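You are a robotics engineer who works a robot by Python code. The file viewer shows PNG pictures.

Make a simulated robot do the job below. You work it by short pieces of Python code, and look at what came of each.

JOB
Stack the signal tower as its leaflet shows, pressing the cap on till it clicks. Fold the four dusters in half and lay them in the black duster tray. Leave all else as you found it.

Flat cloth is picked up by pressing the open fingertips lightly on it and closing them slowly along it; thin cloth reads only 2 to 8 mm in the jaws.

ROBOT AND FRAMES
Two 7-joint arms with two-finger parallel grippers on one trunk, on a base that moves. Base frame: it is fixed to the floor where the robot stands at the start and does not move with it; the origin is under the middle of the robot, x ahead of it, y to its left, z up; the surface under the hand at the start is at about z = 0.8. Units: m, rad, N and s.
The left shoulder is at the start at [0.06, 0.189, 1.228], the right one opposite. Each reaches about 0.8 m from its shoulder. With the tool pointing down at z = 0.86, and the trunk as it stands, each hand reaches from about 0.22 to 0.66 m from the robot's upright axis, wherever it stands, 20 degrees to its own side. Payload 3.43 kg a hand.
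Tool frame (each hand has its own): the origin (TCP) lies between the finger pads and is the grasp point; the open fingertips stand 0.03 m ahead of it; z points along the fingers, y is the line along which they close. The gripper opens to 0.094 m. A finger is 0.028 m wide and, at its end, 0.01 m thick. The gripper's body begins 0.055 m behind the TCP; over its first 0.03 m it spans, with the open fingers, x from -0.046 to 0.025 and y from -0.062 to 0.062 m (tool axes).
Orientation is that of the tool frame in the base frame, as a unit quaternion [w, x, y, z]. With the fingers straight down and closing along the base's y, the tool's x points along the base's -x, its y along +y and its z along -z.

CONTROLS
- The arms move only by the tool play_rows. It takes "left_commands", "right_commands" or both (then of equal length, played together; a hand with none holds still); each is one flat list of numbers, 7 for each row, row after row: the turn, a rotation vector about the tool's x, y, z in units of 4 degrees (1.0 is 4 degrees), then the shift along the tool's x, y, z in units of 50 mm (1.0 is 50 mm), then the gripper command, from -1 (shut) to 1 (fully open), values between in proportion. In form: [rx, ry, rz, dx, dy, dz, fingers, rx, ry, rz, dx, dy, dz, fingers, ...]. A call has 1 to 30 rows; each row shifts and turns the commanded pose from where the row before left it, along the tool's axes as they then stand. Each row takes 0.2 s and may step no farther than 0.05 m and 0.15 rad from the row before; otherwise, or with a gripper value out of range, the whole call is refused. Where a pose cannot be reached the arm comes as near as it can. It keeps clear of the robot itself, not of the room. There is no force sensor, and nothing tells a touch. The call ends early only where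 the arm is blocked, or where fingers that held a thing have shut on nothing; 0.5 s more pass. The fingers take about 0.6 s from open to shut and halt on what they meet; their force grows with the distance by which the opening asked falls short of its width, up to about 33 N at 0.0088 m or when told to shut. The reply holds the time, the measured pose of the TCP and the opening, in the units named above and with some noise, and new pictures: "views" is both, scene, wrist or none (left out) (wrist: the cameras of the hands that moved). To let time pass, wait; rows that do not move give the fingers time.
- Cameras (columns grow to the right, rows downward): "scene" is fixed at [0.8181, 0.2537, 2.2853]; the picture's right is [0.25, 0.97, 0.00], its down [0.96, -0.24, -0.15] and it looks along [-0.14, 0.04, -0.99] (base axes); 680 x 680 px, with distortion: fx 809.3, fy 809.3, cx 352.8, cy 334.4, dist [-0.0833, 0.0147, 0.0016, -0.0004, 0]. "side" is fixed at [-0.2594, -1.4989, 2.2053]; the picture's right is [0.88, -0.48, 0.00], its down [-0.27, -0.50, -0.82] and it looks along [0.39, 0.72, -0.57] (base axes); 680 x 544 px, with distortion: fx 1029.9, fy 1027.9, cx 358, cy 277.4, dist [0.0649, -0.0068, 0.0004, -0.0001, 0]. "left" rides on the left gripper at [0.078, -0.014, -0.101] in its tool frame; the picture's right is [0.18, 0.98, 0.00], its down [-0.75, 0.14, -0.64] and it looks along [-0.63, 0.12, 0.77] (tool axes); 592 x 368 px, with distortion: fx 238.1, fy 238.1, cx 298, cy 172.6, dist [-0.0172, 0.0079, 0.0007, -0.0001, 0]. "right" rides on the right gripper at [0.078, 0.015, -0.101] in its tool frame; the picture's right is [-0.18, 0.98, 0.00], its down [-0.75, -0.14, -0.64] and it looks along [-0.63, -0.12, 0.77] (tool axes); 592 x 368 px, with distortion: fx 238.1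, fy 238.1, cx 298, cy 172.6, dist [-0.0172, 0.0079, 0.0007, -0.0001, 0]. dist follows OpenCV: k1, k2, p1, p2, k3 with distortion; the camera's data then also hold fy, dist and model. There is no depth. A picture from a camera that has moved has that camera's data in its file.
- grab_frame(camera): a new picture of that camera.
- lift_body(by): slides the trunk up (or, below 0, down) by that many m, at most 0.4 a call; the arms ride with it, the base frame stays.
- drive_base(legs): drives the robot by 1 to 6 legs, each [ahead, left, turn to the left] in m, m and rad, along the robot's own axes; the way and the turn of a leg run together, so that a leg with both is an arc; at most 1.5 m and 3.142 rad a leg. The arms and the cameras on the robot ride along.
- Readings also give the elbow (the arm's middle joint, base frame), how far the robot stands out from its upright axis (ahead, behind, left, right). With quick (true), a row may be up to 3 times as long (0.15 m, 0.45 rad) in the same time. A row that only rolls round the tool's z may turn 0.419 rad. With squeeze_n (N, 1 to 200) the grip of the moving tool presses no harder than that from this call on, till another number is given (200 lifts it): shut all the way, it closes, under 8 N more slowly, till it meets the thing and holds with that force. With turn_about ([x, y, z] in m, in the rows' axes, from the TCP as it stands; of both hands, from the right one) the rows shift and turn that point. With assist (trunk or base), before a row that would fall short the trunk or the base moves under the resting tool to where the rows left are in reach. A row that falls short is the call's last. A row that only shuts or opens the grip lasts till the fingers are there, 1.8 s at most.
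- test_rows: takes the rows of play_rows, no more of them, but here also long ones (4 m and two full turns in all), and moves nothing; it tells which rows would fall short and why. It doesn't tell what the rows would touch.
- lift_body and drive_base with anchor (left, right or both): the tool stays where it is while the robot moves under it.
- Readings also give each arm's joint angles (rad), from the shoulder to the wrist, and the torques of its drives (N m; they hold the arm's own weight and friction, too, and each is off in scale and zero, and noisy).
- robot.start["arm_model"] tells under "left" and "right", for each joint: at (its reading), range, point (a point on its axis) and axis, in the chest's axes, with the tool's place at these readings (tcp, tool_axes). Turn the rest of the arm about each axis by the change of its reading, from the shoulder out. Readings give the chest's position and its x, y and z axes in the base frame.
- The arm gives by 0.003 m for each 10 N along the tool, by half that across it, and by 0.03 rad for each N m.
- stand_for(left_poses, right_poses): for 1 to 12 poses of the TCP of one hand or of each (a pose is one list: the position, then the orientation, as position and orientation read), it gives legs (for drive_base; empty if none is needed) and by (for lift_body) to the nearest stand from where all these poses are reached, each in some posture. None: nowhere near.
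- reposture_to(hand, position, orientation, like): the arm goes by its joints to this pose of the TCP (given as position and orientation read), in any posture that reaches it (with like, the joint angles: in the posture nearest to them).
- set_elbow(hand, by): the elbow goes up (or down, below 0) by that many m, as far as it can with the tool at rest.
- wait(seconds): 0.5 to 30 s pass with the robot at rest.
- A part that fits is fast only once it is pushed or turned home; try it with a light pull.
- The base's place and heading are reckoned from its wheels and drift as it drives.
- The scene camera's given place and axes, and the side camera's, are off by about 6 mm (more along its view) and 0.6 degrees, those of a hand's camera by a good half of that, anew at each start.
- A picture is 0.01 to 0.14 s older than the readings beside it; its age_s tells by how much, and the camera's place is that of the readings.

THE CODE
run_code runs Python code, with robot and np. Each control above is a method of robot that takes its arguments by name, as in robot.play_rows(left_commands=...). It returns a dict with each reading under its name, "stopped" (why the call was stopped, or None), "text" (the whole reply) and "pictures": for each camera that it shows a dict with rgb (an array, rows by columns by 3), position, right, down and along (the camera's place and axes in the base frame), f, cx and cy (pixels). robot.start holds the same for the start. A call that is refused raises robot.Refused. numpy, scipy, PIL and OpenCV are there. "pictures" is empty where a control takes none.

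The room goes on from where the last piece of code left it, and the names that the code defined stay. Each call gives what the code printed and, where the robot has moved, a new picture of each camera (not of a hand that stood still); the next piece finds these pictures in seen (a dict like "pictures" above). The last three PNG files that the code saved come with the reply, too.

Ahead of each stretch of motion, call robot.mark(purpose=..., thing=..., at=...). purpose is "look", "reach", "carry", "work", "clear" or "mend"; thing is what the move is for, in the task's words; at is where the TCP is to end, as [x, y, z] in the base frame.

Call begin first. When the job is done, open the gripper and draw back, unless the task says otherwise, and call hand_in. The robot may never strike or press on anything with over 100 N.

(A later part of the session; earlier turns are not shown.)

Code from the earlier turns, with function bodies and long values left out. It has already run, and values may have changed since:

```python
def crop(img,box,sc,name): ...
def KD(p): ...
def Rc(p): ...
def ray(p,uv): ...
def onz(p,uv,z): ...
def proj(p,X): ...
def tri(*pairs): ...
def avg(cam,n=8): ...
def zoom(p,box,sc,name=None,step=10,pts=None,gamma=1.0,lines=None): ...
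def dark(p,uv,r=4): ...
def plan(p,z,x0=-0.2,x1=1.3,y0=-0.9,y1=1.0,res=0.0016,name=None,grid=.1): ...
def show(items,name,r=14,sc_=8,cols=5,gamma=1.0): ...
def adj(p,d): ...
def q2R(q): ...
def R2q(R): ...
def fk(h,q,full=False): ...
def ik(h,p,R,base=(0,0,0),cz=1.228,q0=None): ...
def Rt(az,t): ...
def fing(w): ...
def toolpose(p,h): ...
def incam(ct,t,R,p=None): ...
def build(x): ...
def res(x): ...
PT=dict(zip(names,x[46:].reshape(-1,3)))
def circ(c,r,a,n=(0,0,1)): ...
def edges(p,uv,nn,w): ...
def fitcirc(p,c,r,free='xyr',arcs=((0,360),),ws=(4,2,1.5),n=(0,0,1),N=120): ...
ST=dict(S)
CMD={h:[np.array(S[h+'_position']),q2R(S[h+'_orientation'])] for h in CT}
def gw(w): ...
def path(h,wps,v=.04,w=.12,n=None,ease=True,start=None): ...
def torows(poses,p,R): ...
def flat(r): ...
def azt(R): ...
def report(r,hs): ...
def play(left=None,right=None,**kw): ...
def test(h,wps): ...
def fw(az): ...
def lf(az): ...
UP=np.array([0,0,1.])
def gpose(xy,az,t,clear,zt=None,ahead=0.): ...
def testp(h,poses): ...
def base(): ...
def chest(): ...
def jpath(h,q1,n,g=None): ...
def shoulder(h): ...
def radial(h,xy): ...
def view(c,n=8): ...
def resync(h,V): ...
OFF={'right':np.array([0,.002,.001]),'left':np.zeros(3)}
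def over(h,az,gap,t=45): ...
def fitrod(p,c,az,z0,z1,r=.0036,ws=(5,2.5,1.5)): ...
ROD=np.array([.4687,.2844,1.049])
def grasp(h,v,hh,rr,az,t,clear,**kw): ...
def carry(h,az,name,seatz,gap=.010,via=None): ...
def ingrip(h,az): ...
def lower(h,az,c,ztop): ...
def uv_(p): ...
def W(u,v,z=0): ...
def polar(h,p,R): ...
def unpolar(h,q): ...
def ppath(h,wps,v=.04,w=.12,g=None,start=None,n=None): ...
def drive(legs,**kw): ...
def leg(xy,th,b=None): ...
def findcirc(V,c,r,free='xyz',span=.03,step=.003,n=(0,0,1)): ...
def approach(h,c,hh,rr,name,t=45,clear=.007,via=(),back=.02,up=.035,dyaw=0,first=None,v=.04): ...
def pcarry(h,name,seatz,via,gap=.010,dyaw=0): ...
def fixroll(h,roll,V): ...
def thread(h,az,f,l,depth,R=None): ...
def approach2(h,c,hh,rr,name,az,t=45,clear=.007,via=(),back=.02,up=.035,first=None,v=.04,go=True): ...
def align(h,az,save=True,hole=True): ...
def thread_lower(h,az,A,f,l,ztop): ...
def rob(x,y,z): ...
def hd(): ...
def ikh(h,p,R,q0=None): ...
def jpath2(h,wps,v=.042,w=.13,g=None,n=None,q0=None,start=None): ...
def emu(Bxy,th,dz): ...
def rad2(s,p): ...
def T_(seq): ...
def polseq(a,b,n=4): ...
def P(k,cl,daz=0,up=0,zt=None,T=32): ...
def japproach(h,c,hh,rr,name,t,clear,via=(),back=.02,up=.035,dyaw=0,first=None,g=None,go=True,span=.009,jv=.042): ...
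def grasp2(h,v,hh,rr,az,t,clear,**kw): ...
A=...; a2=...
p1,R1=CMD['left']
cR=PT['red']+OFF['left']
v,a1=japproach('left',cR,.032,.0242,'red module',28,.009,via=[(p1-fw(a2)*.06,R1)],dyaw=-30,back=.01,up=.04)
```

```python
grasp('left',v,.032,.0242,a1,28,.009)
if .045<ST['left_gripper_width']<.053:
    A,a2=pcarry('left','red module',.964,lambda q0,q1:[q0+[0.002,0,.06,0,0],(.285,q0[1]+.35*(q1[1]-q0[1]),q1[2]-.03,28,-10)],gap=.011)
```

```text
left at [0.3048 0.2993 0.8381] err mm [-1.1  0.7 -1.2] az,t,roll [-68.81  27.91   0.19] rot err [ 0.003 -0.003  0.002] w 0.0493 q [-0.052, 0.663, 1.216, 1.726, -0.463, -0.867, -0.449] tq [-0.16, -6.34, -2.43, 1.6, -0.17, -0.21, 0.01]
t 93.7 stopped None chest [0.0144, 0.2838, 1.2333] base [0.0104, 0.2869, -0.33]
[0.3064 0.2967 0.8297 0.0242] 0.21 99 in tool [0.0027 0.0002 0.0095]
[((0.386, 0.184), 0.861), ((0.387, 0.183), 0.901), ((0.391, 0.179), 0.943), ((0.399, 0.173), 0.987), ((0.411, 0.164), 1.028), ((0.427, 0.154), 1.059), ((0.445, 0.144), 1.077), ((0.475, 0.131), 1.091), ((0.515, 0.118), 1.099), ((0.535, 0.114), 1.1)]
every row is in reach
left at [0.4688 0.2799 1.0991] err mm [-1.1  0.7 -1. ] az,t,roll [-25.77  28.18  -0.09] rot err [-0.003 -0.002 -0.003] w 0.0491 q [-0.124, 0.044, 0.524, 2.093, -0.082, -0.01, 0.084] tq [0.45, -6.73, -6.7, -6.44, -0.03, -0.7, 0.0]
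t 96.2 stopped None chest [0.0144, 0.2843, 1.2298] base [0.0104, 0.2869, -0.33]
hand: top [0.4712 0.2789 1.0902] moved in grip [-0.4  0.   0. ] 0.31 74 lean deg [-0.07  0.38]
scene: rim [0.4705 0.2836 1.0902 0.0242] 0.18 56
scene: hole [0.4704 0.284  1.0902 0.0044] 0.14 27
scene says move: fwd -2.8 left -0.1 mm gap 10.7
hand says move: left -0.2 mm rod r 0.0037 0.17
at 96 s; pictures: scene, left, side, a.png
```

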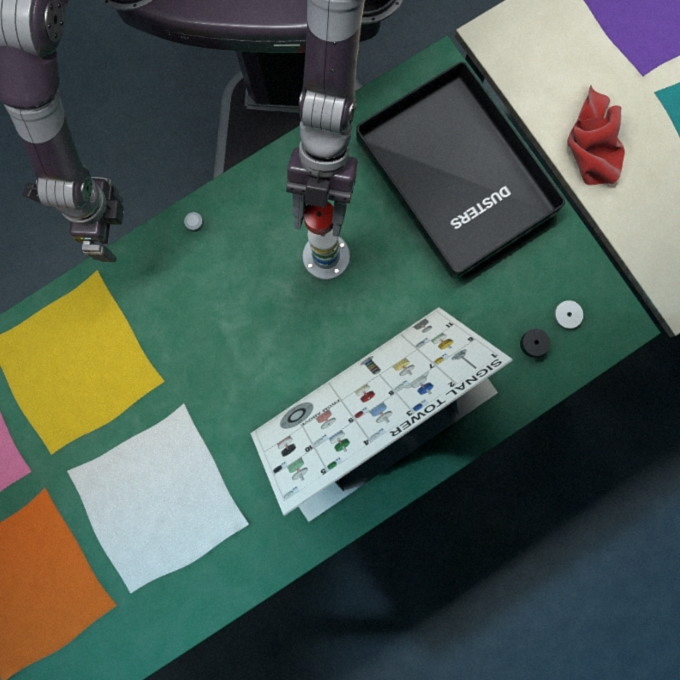

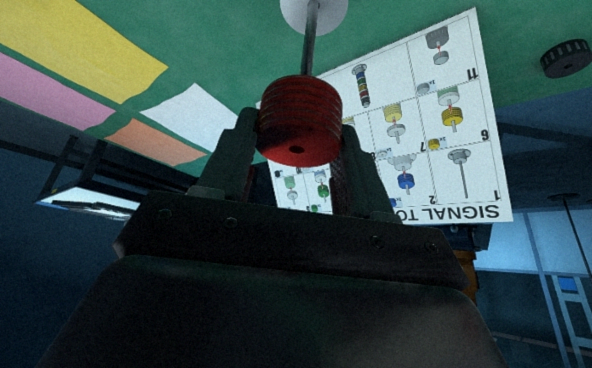

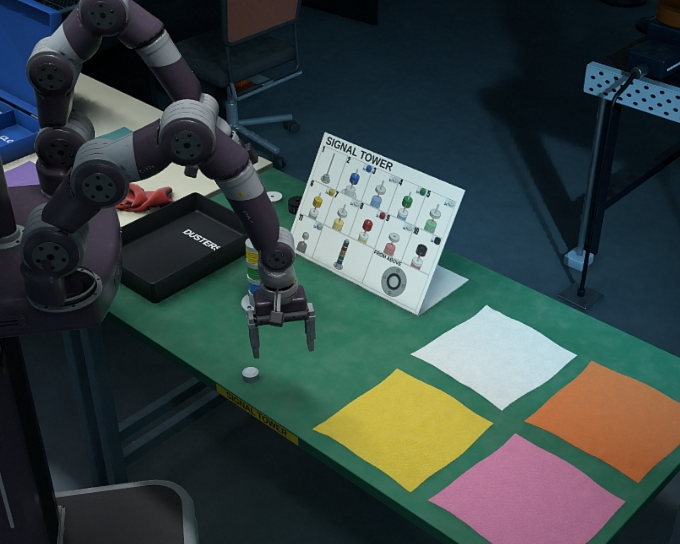

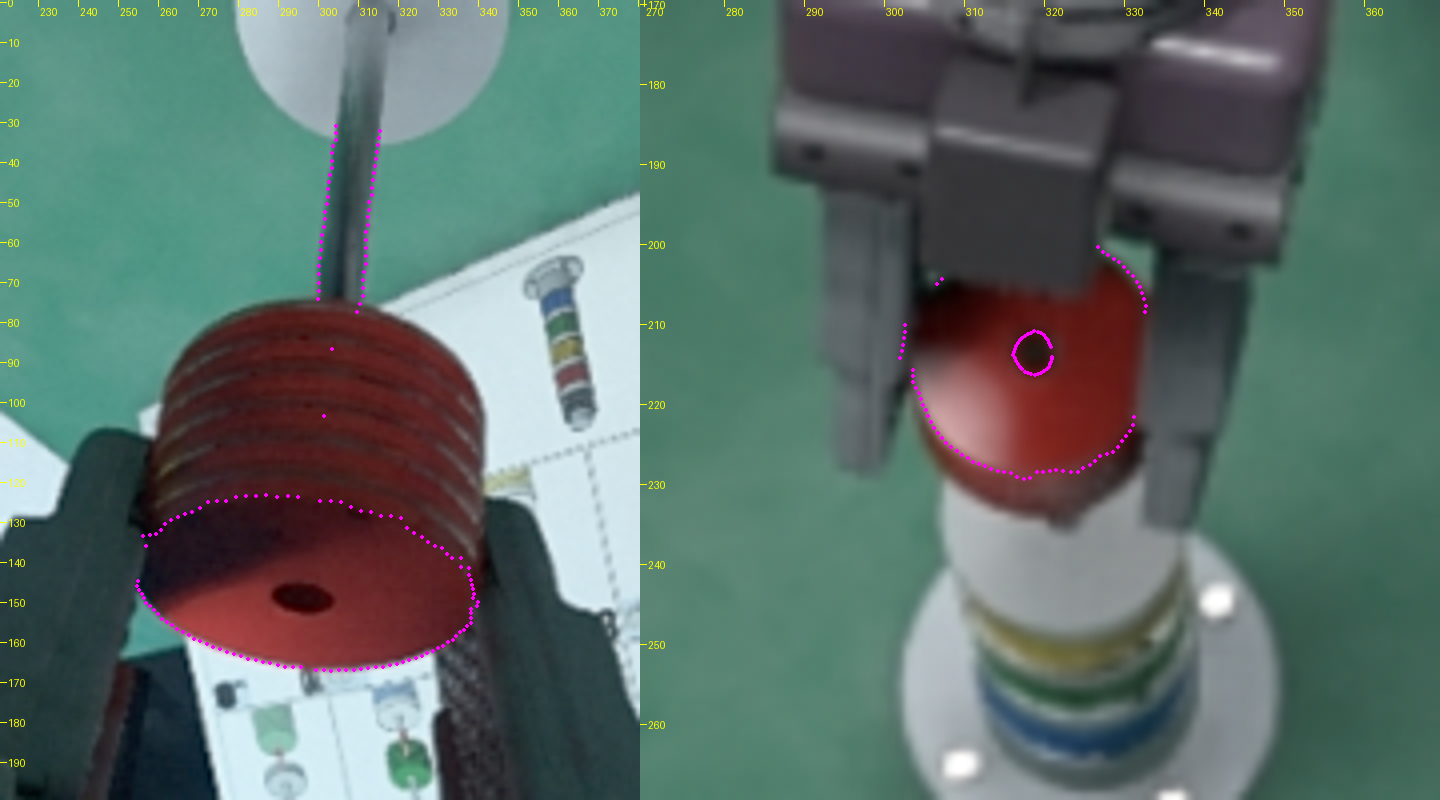

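```python
c,ok=thread_lower('left',a2,A,-.0023,-.0002,.9978)
```

```text
left at [0.4664 0.2809 1.0484] err mm [-1.3  0.9 -1. ] az,t,roll [-25.34  28.1    0.15] rot err [ 0.002 -0.003  0.004] w 0.0491 q [-0.129, 0.12, 0.667, 2.03, 0.044, -0.166, -0.033] tq [-0.31, -6.64, -6.4, -5.49, 0.12, -0.7, 0.01]
t 98.4 stopped None chest [0.0145, 0.2841, 1.2298] base [0.0104, 0.2869, -0.33]
top [0.4699 0.2795 1.0394] moved in grip [ 1.1 -0.3 -0.4] 0.24 77
left at [0.4667 0.2806 1.0065] err mm [-1.   0.6 -1.4] az,t,roll [-25.37  28.12   0.04] rot err [-0.    -0.002  0.004] w 0.0491 q [-0.129, 0.23, 0.738, 1.967, 0.024, -0.286, -0.01] tq [-0.37, -7.36, -6.44, -4.53, 0.11, -0.7, 0.0]
t 99.3 stopped None chest [0.0147, 0.2841, 1.2298] base [0.0104, 0.2869, -0.33]
top [0.4706 0.279  0.997 ] moved in grip [ 1.5 -0.4 -0.6] 0.22 66
at 99 s; pictures: scene, left, side, a.png
```

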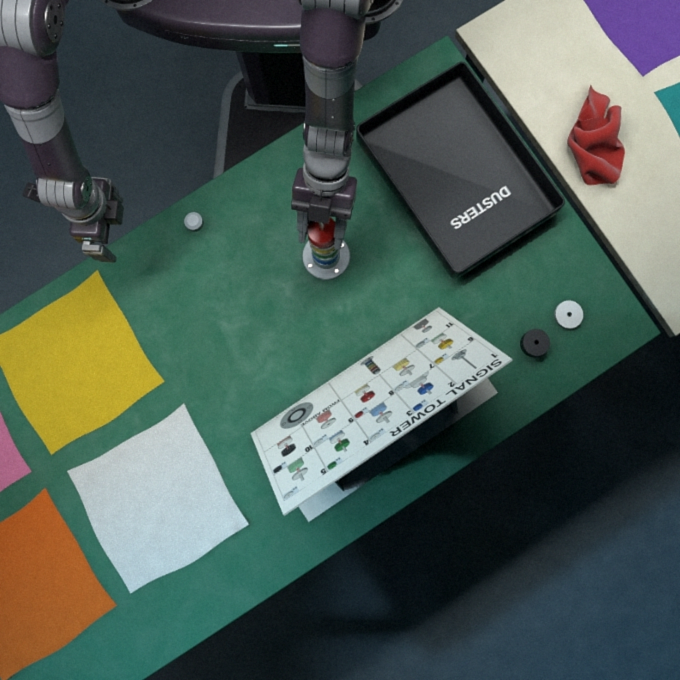

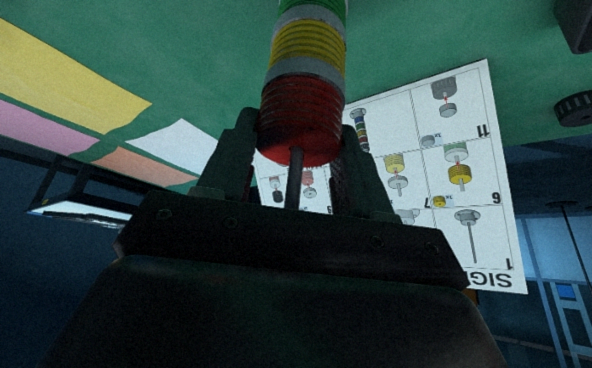

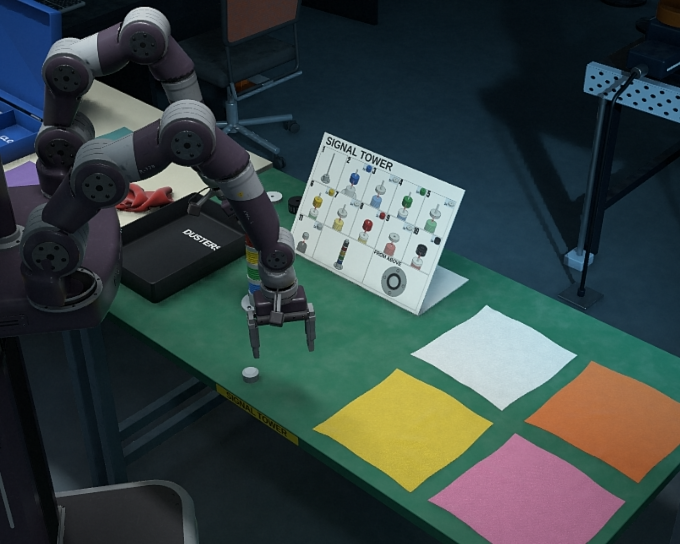

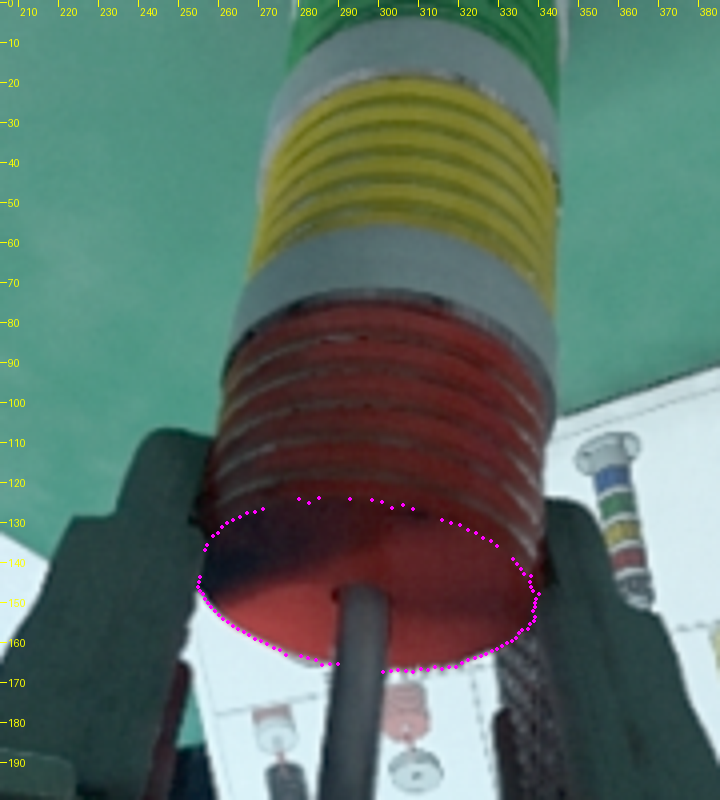

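```python
p1,R1=CMD['left']; q=polar('left',p1,R1)
c4=PT['w4']+[.007,-.004,-.001]; az=radial('left',c4); gp,Rg=gpose(c4,az,30,.0025,zt=c4[2]-.011); pre=gp-fw(az)*.015+UP*.04
g74=gw(.074)
ps=[(p1,R1,g74)]; ps+=ppath('left',[q+[-.055,0,.004,0,0],(.40,az-8,.99,30,0),(pre,Rg)],start=ps[-1],v=.042)
print([(tuple(uv_(p[0])),round(p[0][2],3)) for p in ps])
txt=testp('left',ps+[(gp,Rg,1)]); print(txt,len(ps))
def look(h,c,rr,span=.009):
    V=view(h); v,m,n,e=findcirc(V,c,rr,span=span,step=.0015); print('part',v,round(m,2),n,'off',v[:3]-c)
    u=proj(V,v[:3]); zoom(V,(int(u[0])-120,max(0,int(u[1])-90),int(u[0])+120,int(u[1])+80),4,'a.png',10,pts=e,gamma=.7)
    CMD[h][0]=V['t'].copy(); return v
if txt.startswith('every'):
    robot.mark(purpose='reach',thing='white disc',at=list(gp))
    play(left=ps); v=look('left',c4,.0263); a1=az
```

```text
[((0.533, 0.115), 1.008), ((0.516, 0.132), 1.01), ((0.494, 0.153), 1.012), ((0.5, 0.158), 1.012), ((0.518, 0.172), 1.01), ((0.544, 0.194), 1.009), ((0.574, 0.225), 1.006), ((0.602, 0.262), 1.003), ((0.626, 0.3), 0.999), ((0.646, 0.334), 0.995), ((0.663, 0.356), 0.991), ((0.68, 0.368), 0.984), ((0.701, 0.38), 0.974), ((0.725, 0.392), 0.96), ((0.752, 0.404), 0.942), ((0.782, 0.414), 0.923), ((0.814, 0.423), 0.902), ((0.848, 0.43), 0.88), ((0.864, 0.432), 0.869)]
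every row is in reach 19
left at [0.6792 0.6887 0.8679] err mm [-0.5  2.4 -1.3] az,t,roll [23.95 29.79  0.2 ] rot err [0.002 0.005 0.001] w 0.0741 q [0.747, 1.21, 0.431, 0.845, -0.009, 0.133, 0.005] tq [-0.18, -13.52, -8.36, -6.74, 0.25, -0.64, -0.11]
t 103.8 stopped None chest [0.0153, 0.2851, 1.2298] base [0.0104, 0.2869, -0.33]
part [0.6971 0.693  0.8042 0.0263] 0.1 115 off [ 0.0006 -0.0008 -0.0008]
at 104 s; pictures: scene, left, side, a.png
```

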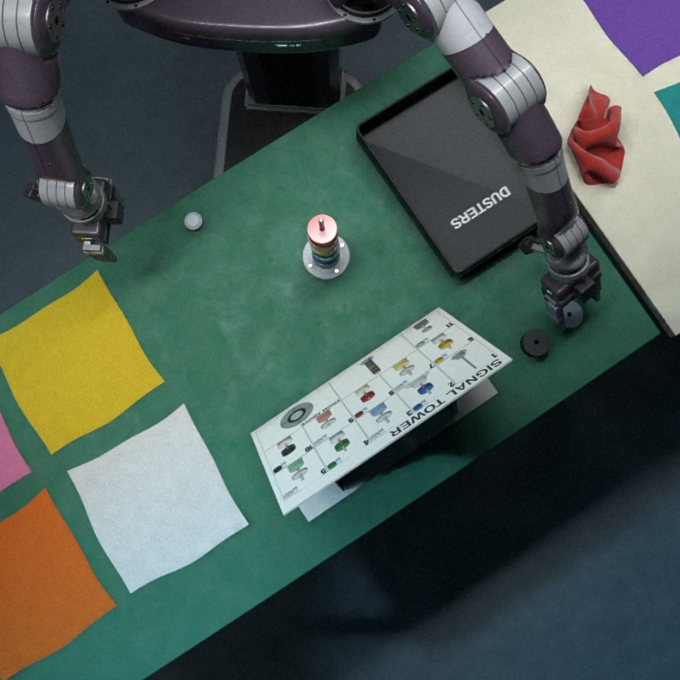

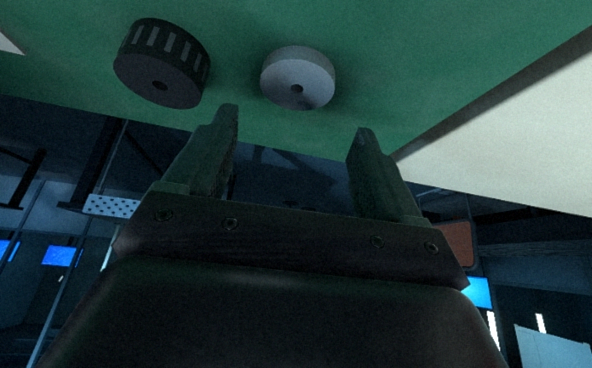

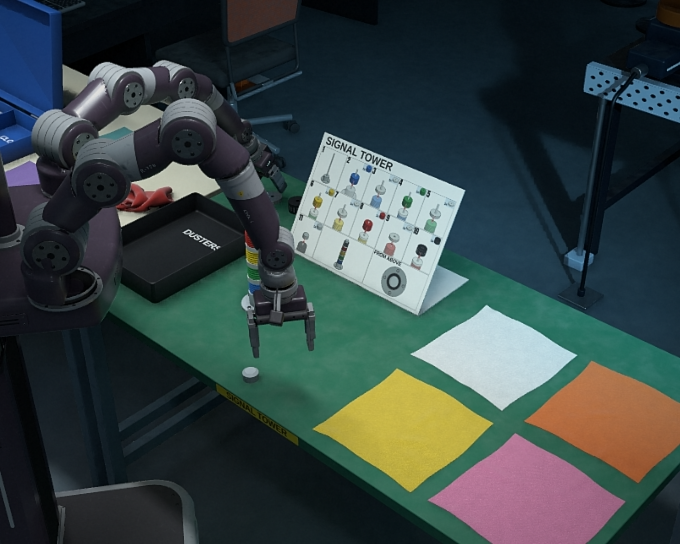

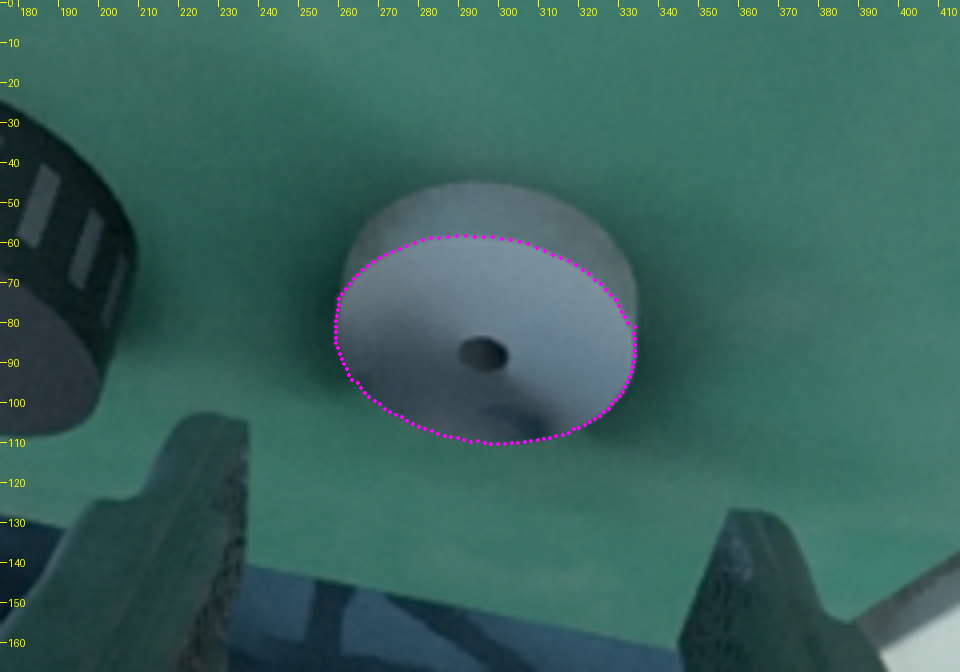

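```python
V=view('left',16); off=v[:3]-PT['w4']
vk,m,n,e=fitcirc(V,PT['black']+off,.025,free='xyr',ws=(4,2,1.5)); print('black',vk,m,n,PT['black']+off)
vkb,m,n,e2=fitcirc(V,np.r_[vk[:2],v[2]-.011],vk[3],free='z',arcs=((110,210),),ws=(3,1.5)); print('bottom',vkb,m,n)
zoom(V,(100,5,230,120),6,'b.png',10,pts=np.vstack([e,e2]),gamma=.6)
BLK=vk
grasp('left',v,.011,.0263,a1,30,.002)
if .046<ST['left_gripper_width']<.054:
    A,a2=pcarry('left','white disc',.996,lambda q0,q1:[q0+[-.004,0,.06,0,0],(.50,q0[1]-2,.98,30,0),(.41,q0[1]+.45*(q1[1]-q0[1]),q1[2]-.012,30,0)],gap=.011)
```

```text
black [0.7341 0.6127 0.8211 0.0253] 0.07806825809199655 113 [0.7331 0.6142 0.8211]
bottom [0.7341 0.6127 0.7928 0.0253] 0.0466412446410672 33
left at [0.6932 0.6911 0.8286] err mm [-0.8 -0.5  0.7] az,t,roll [24.01 30.09 -0.  ] rot err [ 0.001 -0.001  0.002] w 0.0491 q [0.74, 1.431, 0.326, 0.672, -0.014, 0.187, 0.019] tq [0.49, -13.43, -8.01, -6.39, -0.06, -0.36, 0.03]
t 105.9 stopped None chest [0.0149, 0.2849, 1.2298] base [0.0103, 0.2869, -0.33]
[0.6952 0.6919 0.8054 0.0263] 0.18 95 in tool [0.0107 0.0001 0.0215]
[((0.879, 0.432), 0.852), ((0.875, 0.432), 0.89), ((0.855, 0.428), 0.919), ((0.819, 0.42), 0.944), ((0.781, 0.41), 0.967), ((0.756, 0.399), 0.99), ((0.735, 0.378), 1.014), ((0.714, 0.347), 1.038), ((0.694, 0.314), 1.06), ((0.673, 0.28), 1.075), ((0.653, 0.25), 1.082), ((0.631, 0.22), 1.086), ((0.607, 0.189), 1.09), ((0.579, 0.158), 1.092), ((0.549, 0.127), 1.093), ((0.535, 0.113), 1.093)]
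every row is in reach
left at [0.4695 0.2772 1.0922] err mm [-0.9 -1.9 -1.2] az,t,roll [-25.61  29.87   0.38] rot err [ 0.007 -0.001  0.003] w 0.0491 q [-0.138, -0.215, 0.958, 1.829, -0.281, 0.049, 0.291] tq [-0.31, -5.72, -7.31, -6.75, 0.05, -0.65, 0.06]
t 109.6 stopped None chest [0.0143, 0.2839, 1.2311] base [0.0104, 0.2869, -0.33]
hand: top [0.4717 0.2763 1.0688] moved in grip [ 0.2 -0.  -0.2] 0.19 91 lean deg [ 0.01 -0.36]
scene: rim [0.4691 0.2824 1.0688 0.0263] 0.2 67
scene: hole [0.4692 0.283  1.0688 0.0044] 0.14 40
scene says move: fwd -1.9 left 1.2 mm gap 10.3
hand says move: left 1.5 mm rod r 0.0039 0.32
at 110 s; pictures: scene, left, side, b.png, a.png
```

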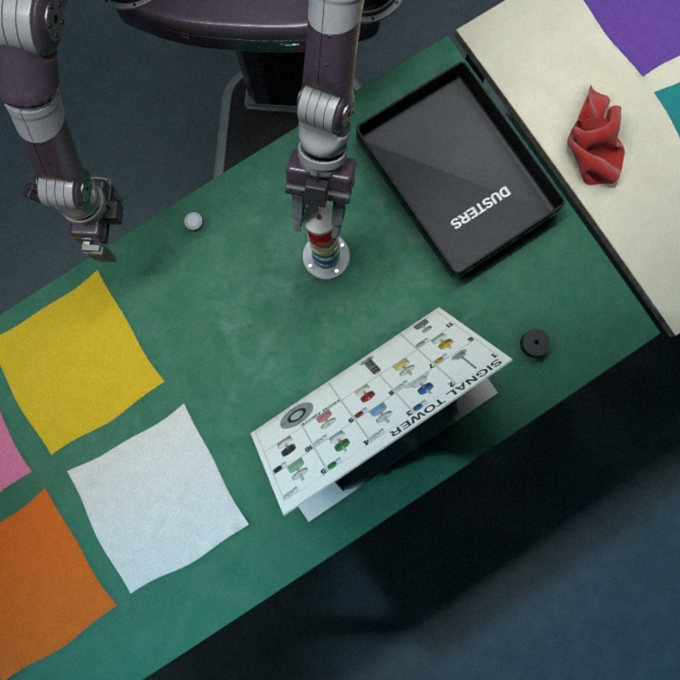

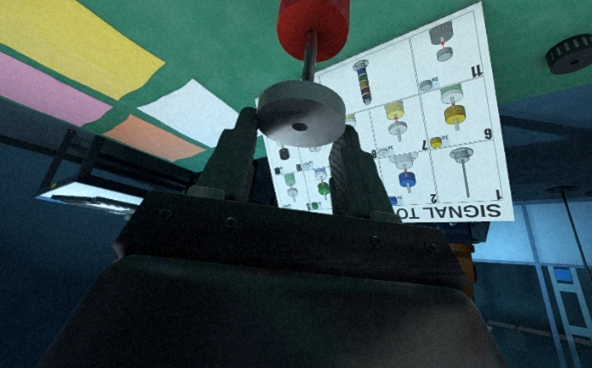

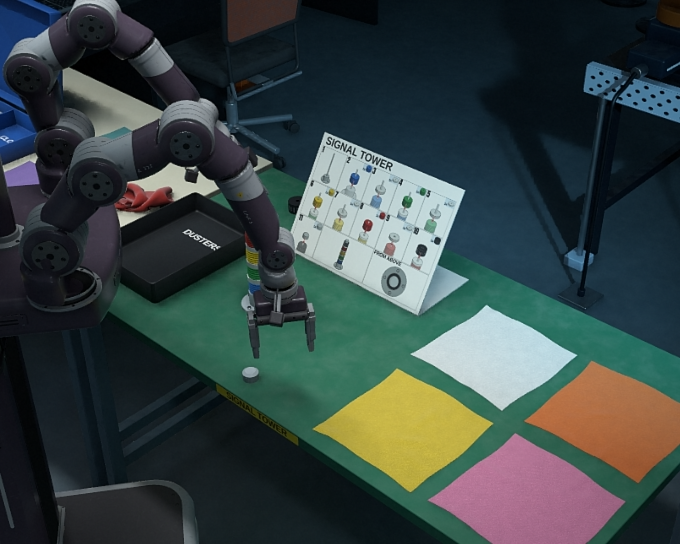

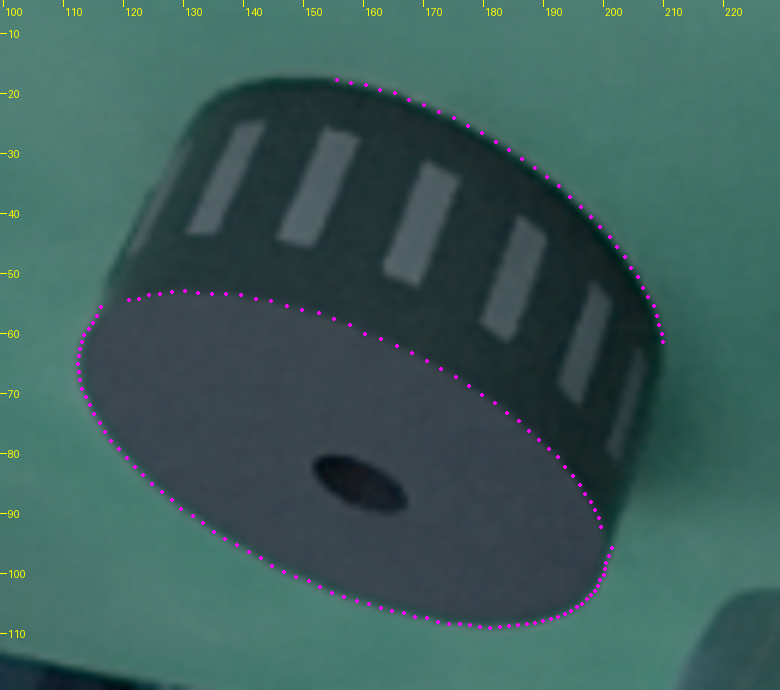

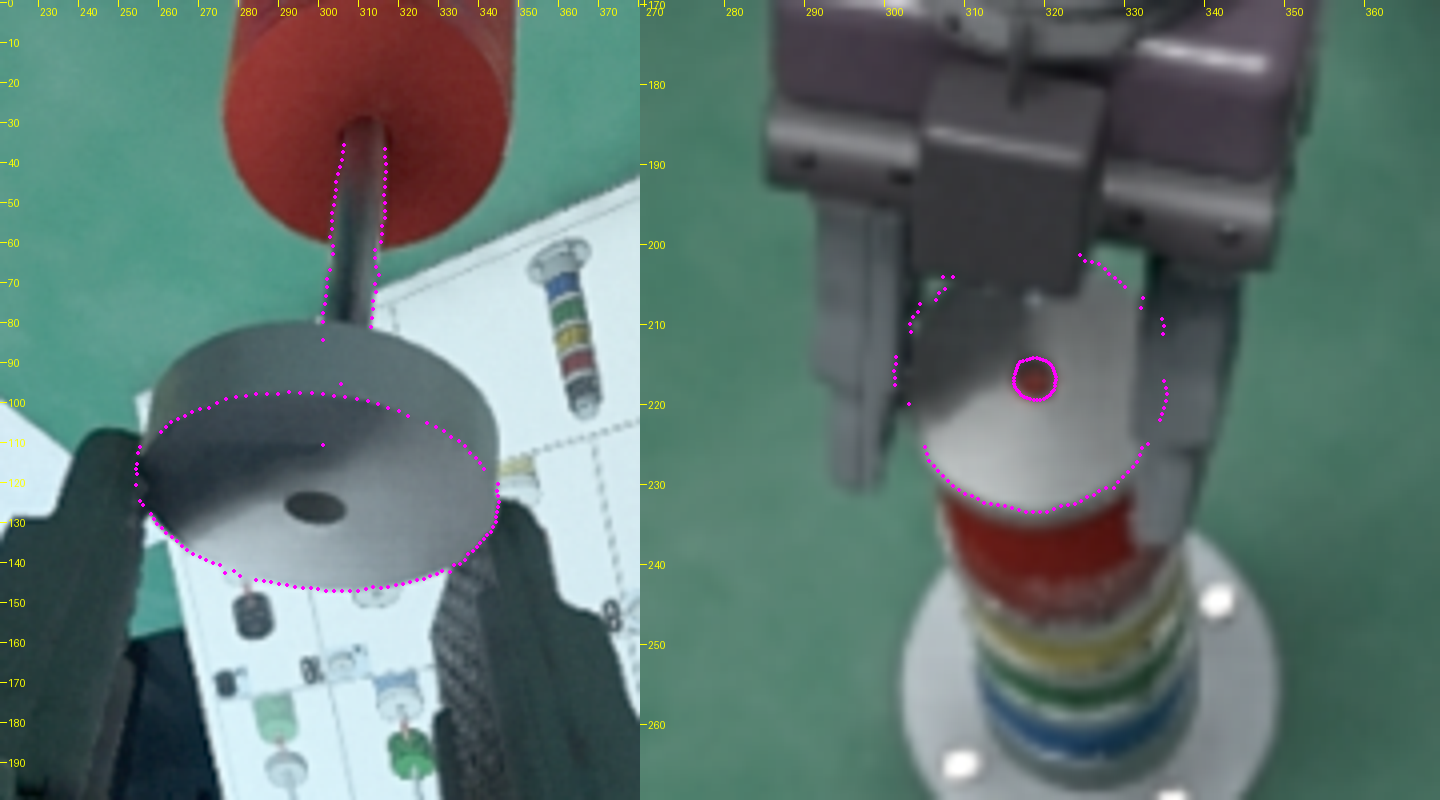

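```python
c,ok=thread_lower('left',a2,A,-.0016,.0014,1.0078)
```

```text
left at [0.4683 0.2793 1.0627] err mm [-1.3 -1.7 -1.5] az,t,roll [-25.64  29.89   0.27] rot err [ 0.005 -0.     0.002] w 0.0491 q [-0.133, -0.288, 1.196, 1.682, -0.339, 0.03, 0.346] tq [-0.02, -5.97, -8.47, -7.17, 0.03, -0.76, 0.07]
t 111.0 stopped None chest [0.0141, 0.2841, 1.2311] base [0.0104, 0.2869, -0.33]
top [0.4711 0.2782 1.0394] moved in grip [ 0.2 -0.  -0.1] 0.22 94
left at [0.4688 0.2796 1.0307] err mm [-0.8 -1.4 -1.9] az,t,roll [-25.67  29.56   0.08] rot err [0.005 0.006 0.002] w 0.0491 q [-0.129, -0.319, 1.407, 1.522, -0.393, 0.016, 0.4] tq [-0.59, -6.28, -8.85, -8.17, 0.0, -0.97, 0.09]
t 112.0 stopped None chest [0.0136, 0.2841, 1.2307] base [0.0103, 0.2869, -0.33]
top [0.4714 0.2787 1.0074] moved in grip [ 0.4  0.  -0.2] 0.24 79
at 112 s; pictures: scene, left, side, a.png
```

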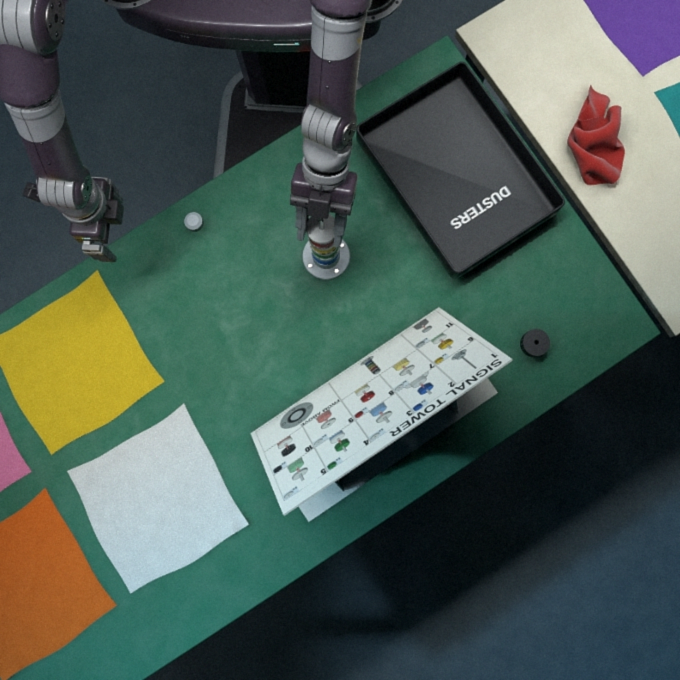

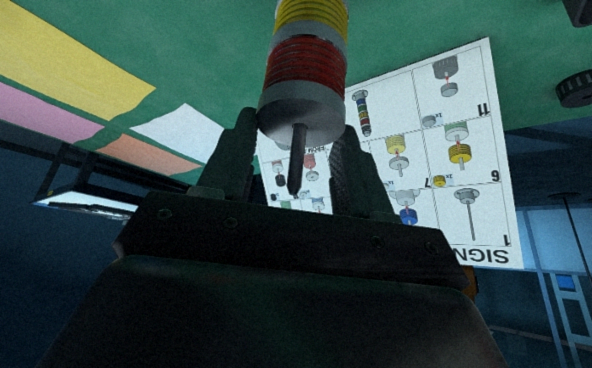

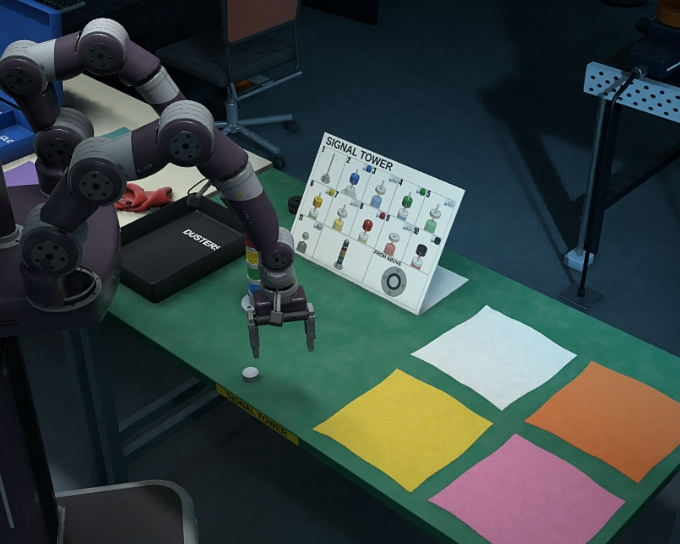

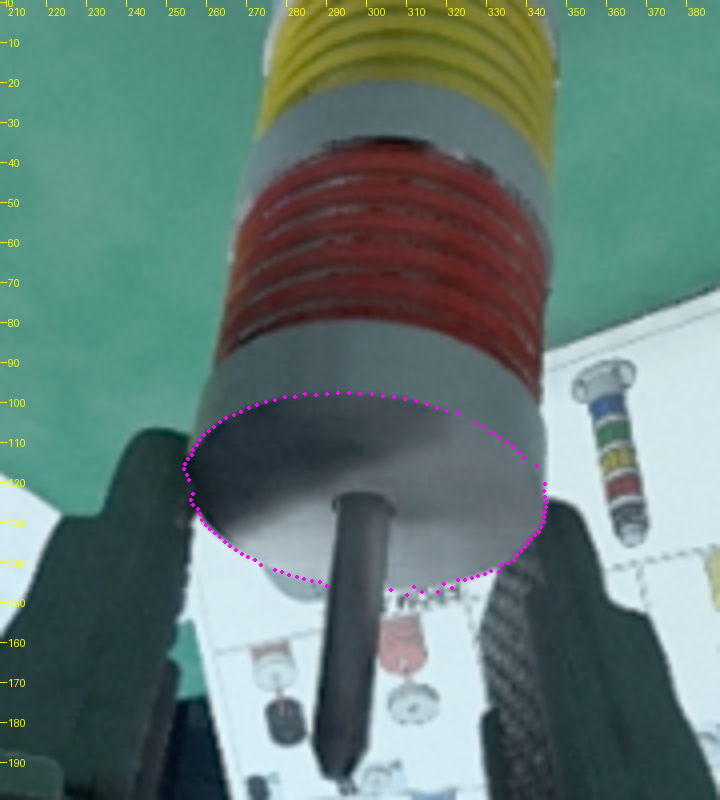

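```python
p1,R1=CMD['left']; q=polar('left',p1,R1)
c4=BLK[:3]; az=radial('left',c4); gp,Rg=gpose(c4,az,30,.006,zt=c4[2]-.028); pre=gp-fw(az)*.015+UP*.04
g80=gw(.080)
ps=[(p1,R1,g80)]; ps+=ppath('left',[q+[-.02,0,.06,0,0],(.40,az-10,1.06,30,0),(.52,az,.96,30,0),(pre,Rg)],start=ps[-1],v=.042)
print([(tuple(uv_(p[0])),round(p[0][2],3)) for p in ps])
txt=testp('left',ps+[(gp,Rg,1)]); print(txt,len(ps))
if txt.startswith('every'):
    robot.mark(purpose='reach',thing='black module',at=list(gp))
    play(left=ps); v=look('left',c4,.0253,span=.006); a1=az
```

```text
[((0.535, 0.115), 1.033), ((0.529, 0.121), 1.058), ((0.521, 0.129), 1.091), ((0.527, 0.134), 1.092), ((0.549, 0.153), 1.089), ((0.578, 0.184), 1.084), ((0.608, 0.222), 1.077), ((0.634, 0.259), 1.069), ((0.653, 0.287), 1.06), ((0.673, 0.304), 1.048), ((0.699, 0.321), 1.029), ((0.728, 0.336), 1.006), ((0.758, 0.347), 0.982), ((0.785, 0.35), 0.958), ((0.81, 0.349), 0.935), ((0.836, 0.348), 0.91), ((0.862, 0.346), 0.884), ((0.874, 0.346), 0.872)]
every row is in reach 18
left at [0.7153 0.6069 0.8707] err mm [-1.2 -0.9 -1.1] az,t,roll [15.92 30.01  0.38] rot err [0.006 0.002 0.004] w 0.0802 q [0.597, 1.391, 0.026, 1.11, -0.093, 0.089, 0.096] tq [-0.12, -14.23, -8.39, -6.93, -0.03, -0.7, 0.08]
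t 116.5 stopped None chest [0.0152, 0.285, 1.2324] base [0.0103, 0.2869, -0.33]
part [0.7332 0.6134 0.8205 0.0253] 0.09 87 off [-0.0009  0.0007 -0.0006]
at 117 s; pictures: scene, left, side, a.png
```

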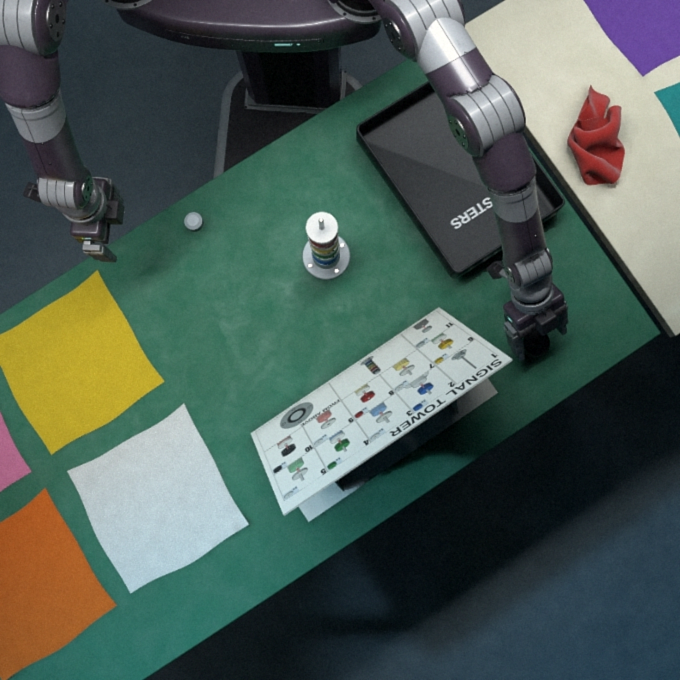

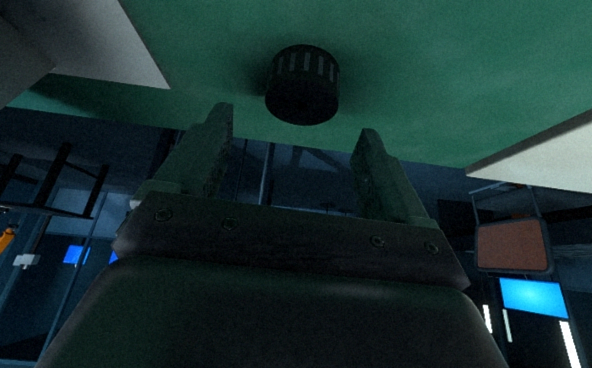

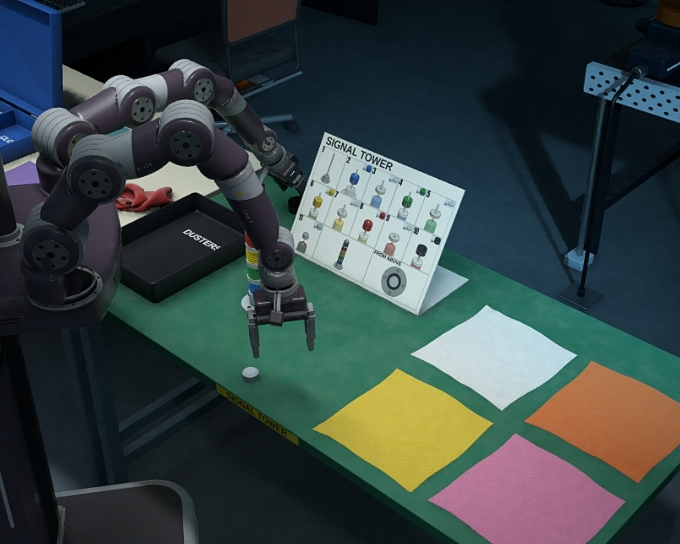

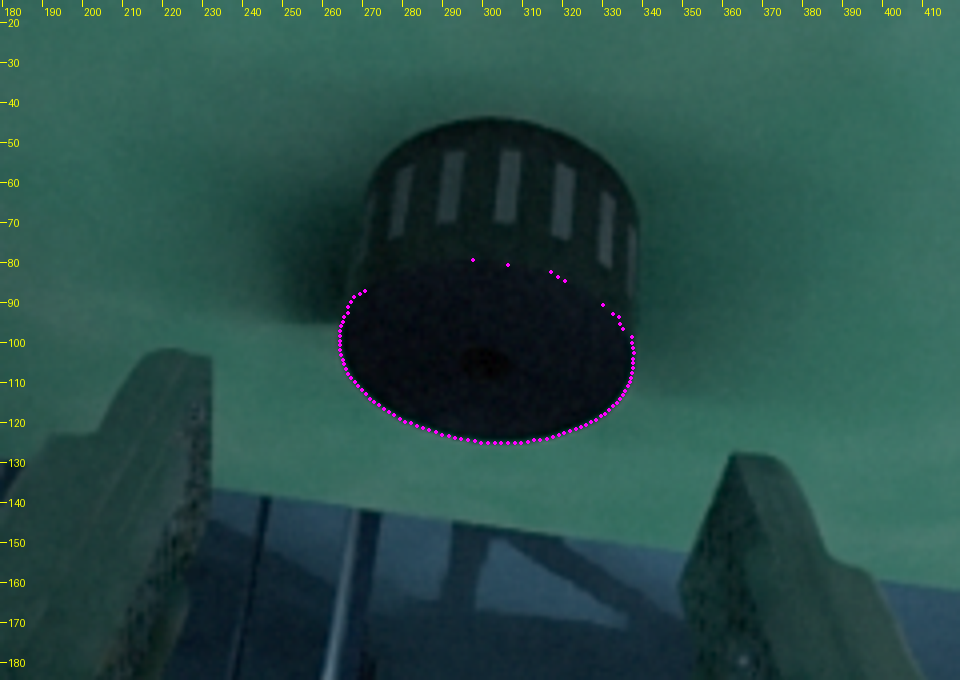

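```python
OFF['left']=np.array([.0028,-.0058,0.])
grasp('left',v,.028,.0253,a1,30,.006)
if .046<ST['left_gripper_width']<.054:
    A,a2=pcarry('left','black module',1.007,lambda q0,q1:[q0+[-.006,0,.06,0,0],(.49,q0[1]-1,.99,30,0),(.41,q0[1]+.45*(q1[1]-q0[1]),q1[2]-.012,30,0)],gap=.010)
```

```text
left at [0.73   0.6127 0.8306] err mm [ 0.   0.2 -0.6] az,t,roll [16.04 29.89  0.36] rot err [0.006 0.004 0.006] w 0.0515 q [0.599, 1.599, -0.033, 0.876, -0.044, 0.178, 0.045] tq [-0.52, -13.26, -8.13, -7.28, 0.05, -0.37, 0.07]
t 118.4 stopped None chest [0.0153, 0.2851, 1.2324] base [0.0104, 0.2869, -0.33]
[0.7321 0.6135 0.8212 0.0253] 0.14 79 in tool [0.0035 0.0004 0.0098]
[((0.887, 0.346), 0.855), ((0.882, 0.346), 0.893), ((0.861, 0.346), 0.922), ((0.824, 0.346), 0.947), ((0.784, 0.346), 0.97), ((0.753, 0.344), 0.992), ((0.73, 0.33), 1.016), ((0.707, 0.304), 1.042), ((0.683, 0.272), 1.064), ((0.659, 0.24), 1.08), ((0.635, 0.213), 1.086), ((0.609, 0.184), 1.091), ((0.58, 0.155), 1.094), ((0.549, 0.127), 1.096), ((0.534, 0.114), 1.096)]
every row is in reach
left at [0.4684 0.2787 1.0946] err mm [-0.5 -0.7 -1.1] az,t,roll [-25.89  29.9    0.22] rot err [ 0.004 -0.    -0.001] w 0.0514 q [-0.133, 0.243, 0.248, 2.286, 0.042, -0.159, -0.037] tq [-0.17, -6.74, -6.11, -6.09, -0.04, -0.63, 0.09]
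t 122.2 stopped None chest [0.0146, 0.2841, 1.2354] base [0.0104, 0.2869, -0.33]
hand: top [0.4712 0.2779 1.0849] moved in grip [ 0.2  0.  -0.2] 0.19 80 lean deg [0.03 0.15]
scene: rim [0.4739 0.284  1.0849 0.0253] 0.13 60
scene: hole [0.4758 0.284  1.0849 0.0044] 0.12 15
scene says move: fwd -6.6 left -2.3 mm gap 9.4
hand says move: left -0.0 mm rod r 0.0036 0.26
at 122 s; pictures: scene, left, side, a.png
```

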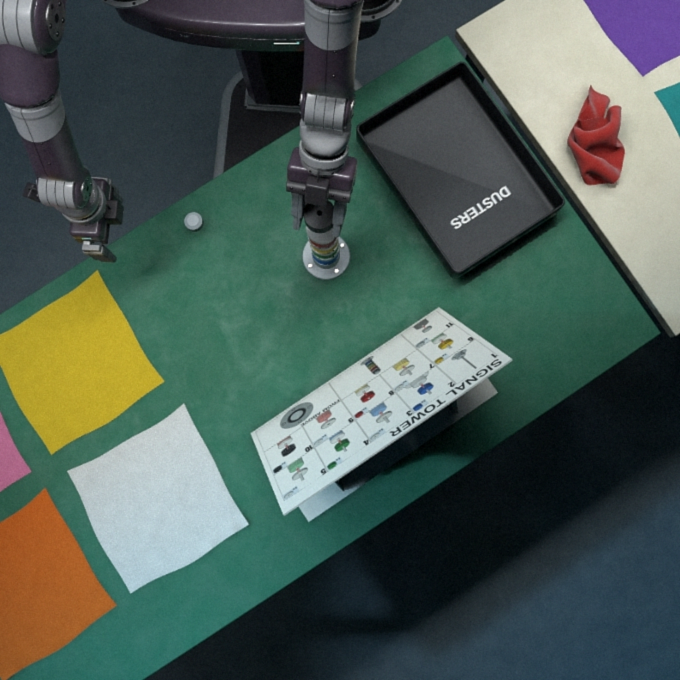

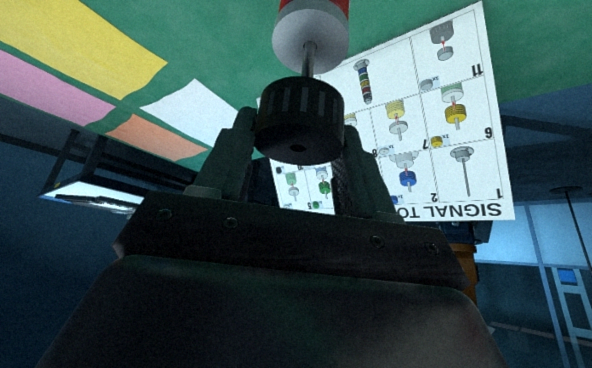

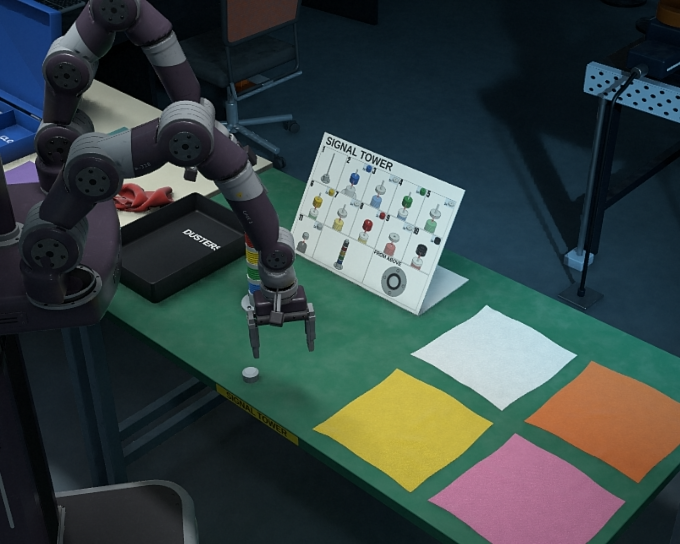

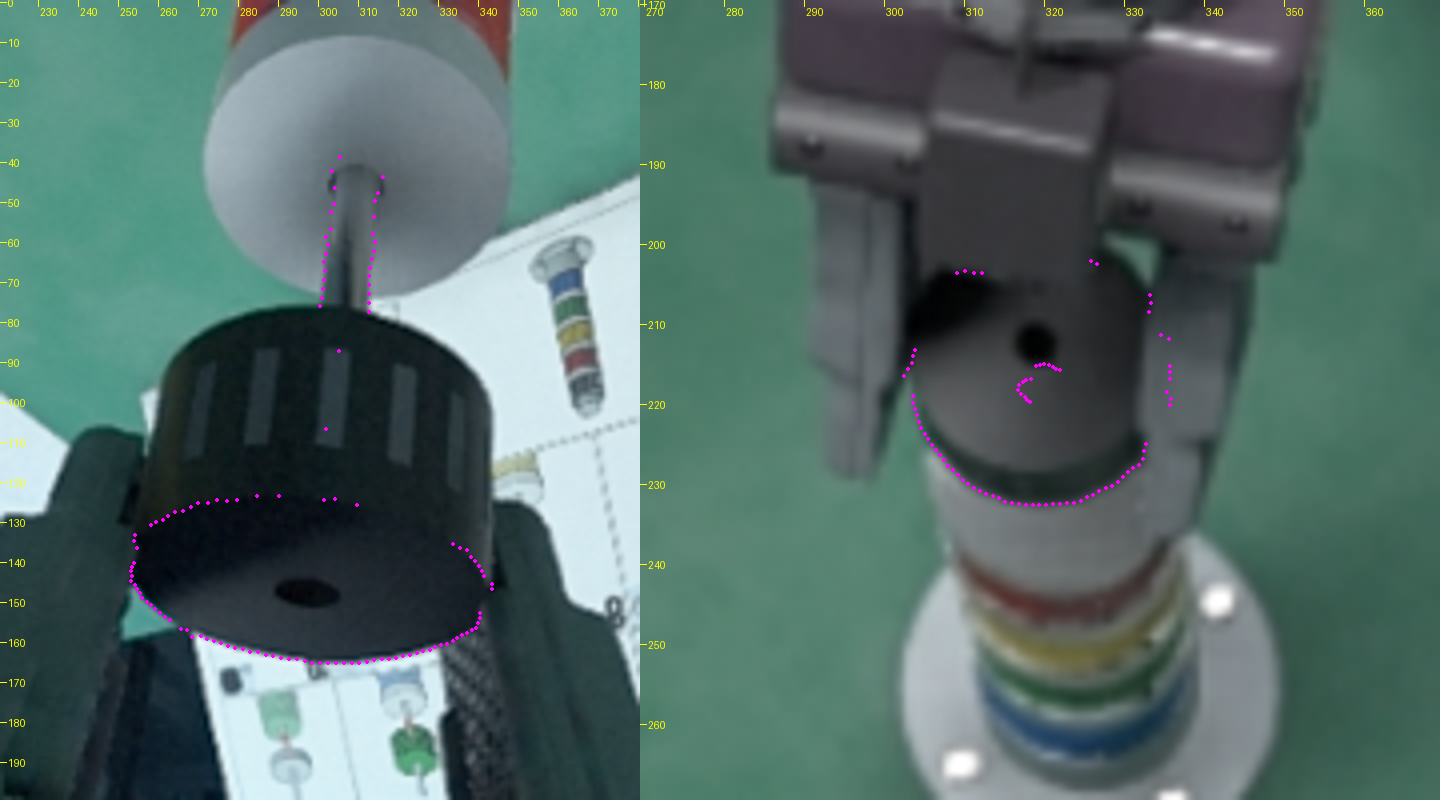

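```python
s1=view('scene',16); zt=A['c'][2]
vo,m,k,eh=fitcirc(s1,onz(s1,(319,212.3),zt),.0044,free='xy',ws=(1.2,1.0),N=40); print(vo,m,k)
d=np.r_[ROD[:2]-vo[:2],0]; print('scene fwd,left',d@fw(a2)*1e3,d@lf(a2)*1e3)
vd,m,k,e=fitcirc(A['V'],np.r_[ROD[:2]+OFF['left'][:2],1.007],.0263,free='xyz'); print(vd,m,k)
d=np.r_[vd[:2]-A['b'][:2],0]; print('hand fwd,left',d@fw(a2)*1e3,d@lf(a2)*1e3)
```

```text
[0.4672 0.2844 1.0849 0.0044] 0.1840475661429635 40
scene fwd,left 0.4969851444555028 0.5537288969428541
[0.4718 0.2782 1.0064 0.0263] 0.09691112599076518 109
hand fwd,left 0.3957913064112114 0.5978918630072982
at 122 s; pictures: none, as the robot has not moved
```

```python
c=thread('left',a2,.0004,.0005,A['c'][2]-(1.0066+.028+.0006))
```

```text
left at [0.4692 0.279  1.0447] err mm [-0.2 -0.6 -1.3] az,t,roll [-25.89  29.9    0.22] rot err [ 0.004 -0.    -0.001] w 0.0514 q [-0.129, 0.368, 0.339, 2.239, 0.017, -0.328, -0.014] tq [-0.36, -7.66, -5.87, -4.97, 0.1, -0.77, 0.02]
t 124.2 stopped None chest [0.0146, 0.2841, 1.2354] base [0.0104, 0.2869, -0.33]
top [0.4723 0.2782 1.0353] moved in grip [ 0.4  0.1 -0.2] 0.18 79
at 124 s; pictures: scene, left, side, a.png
```

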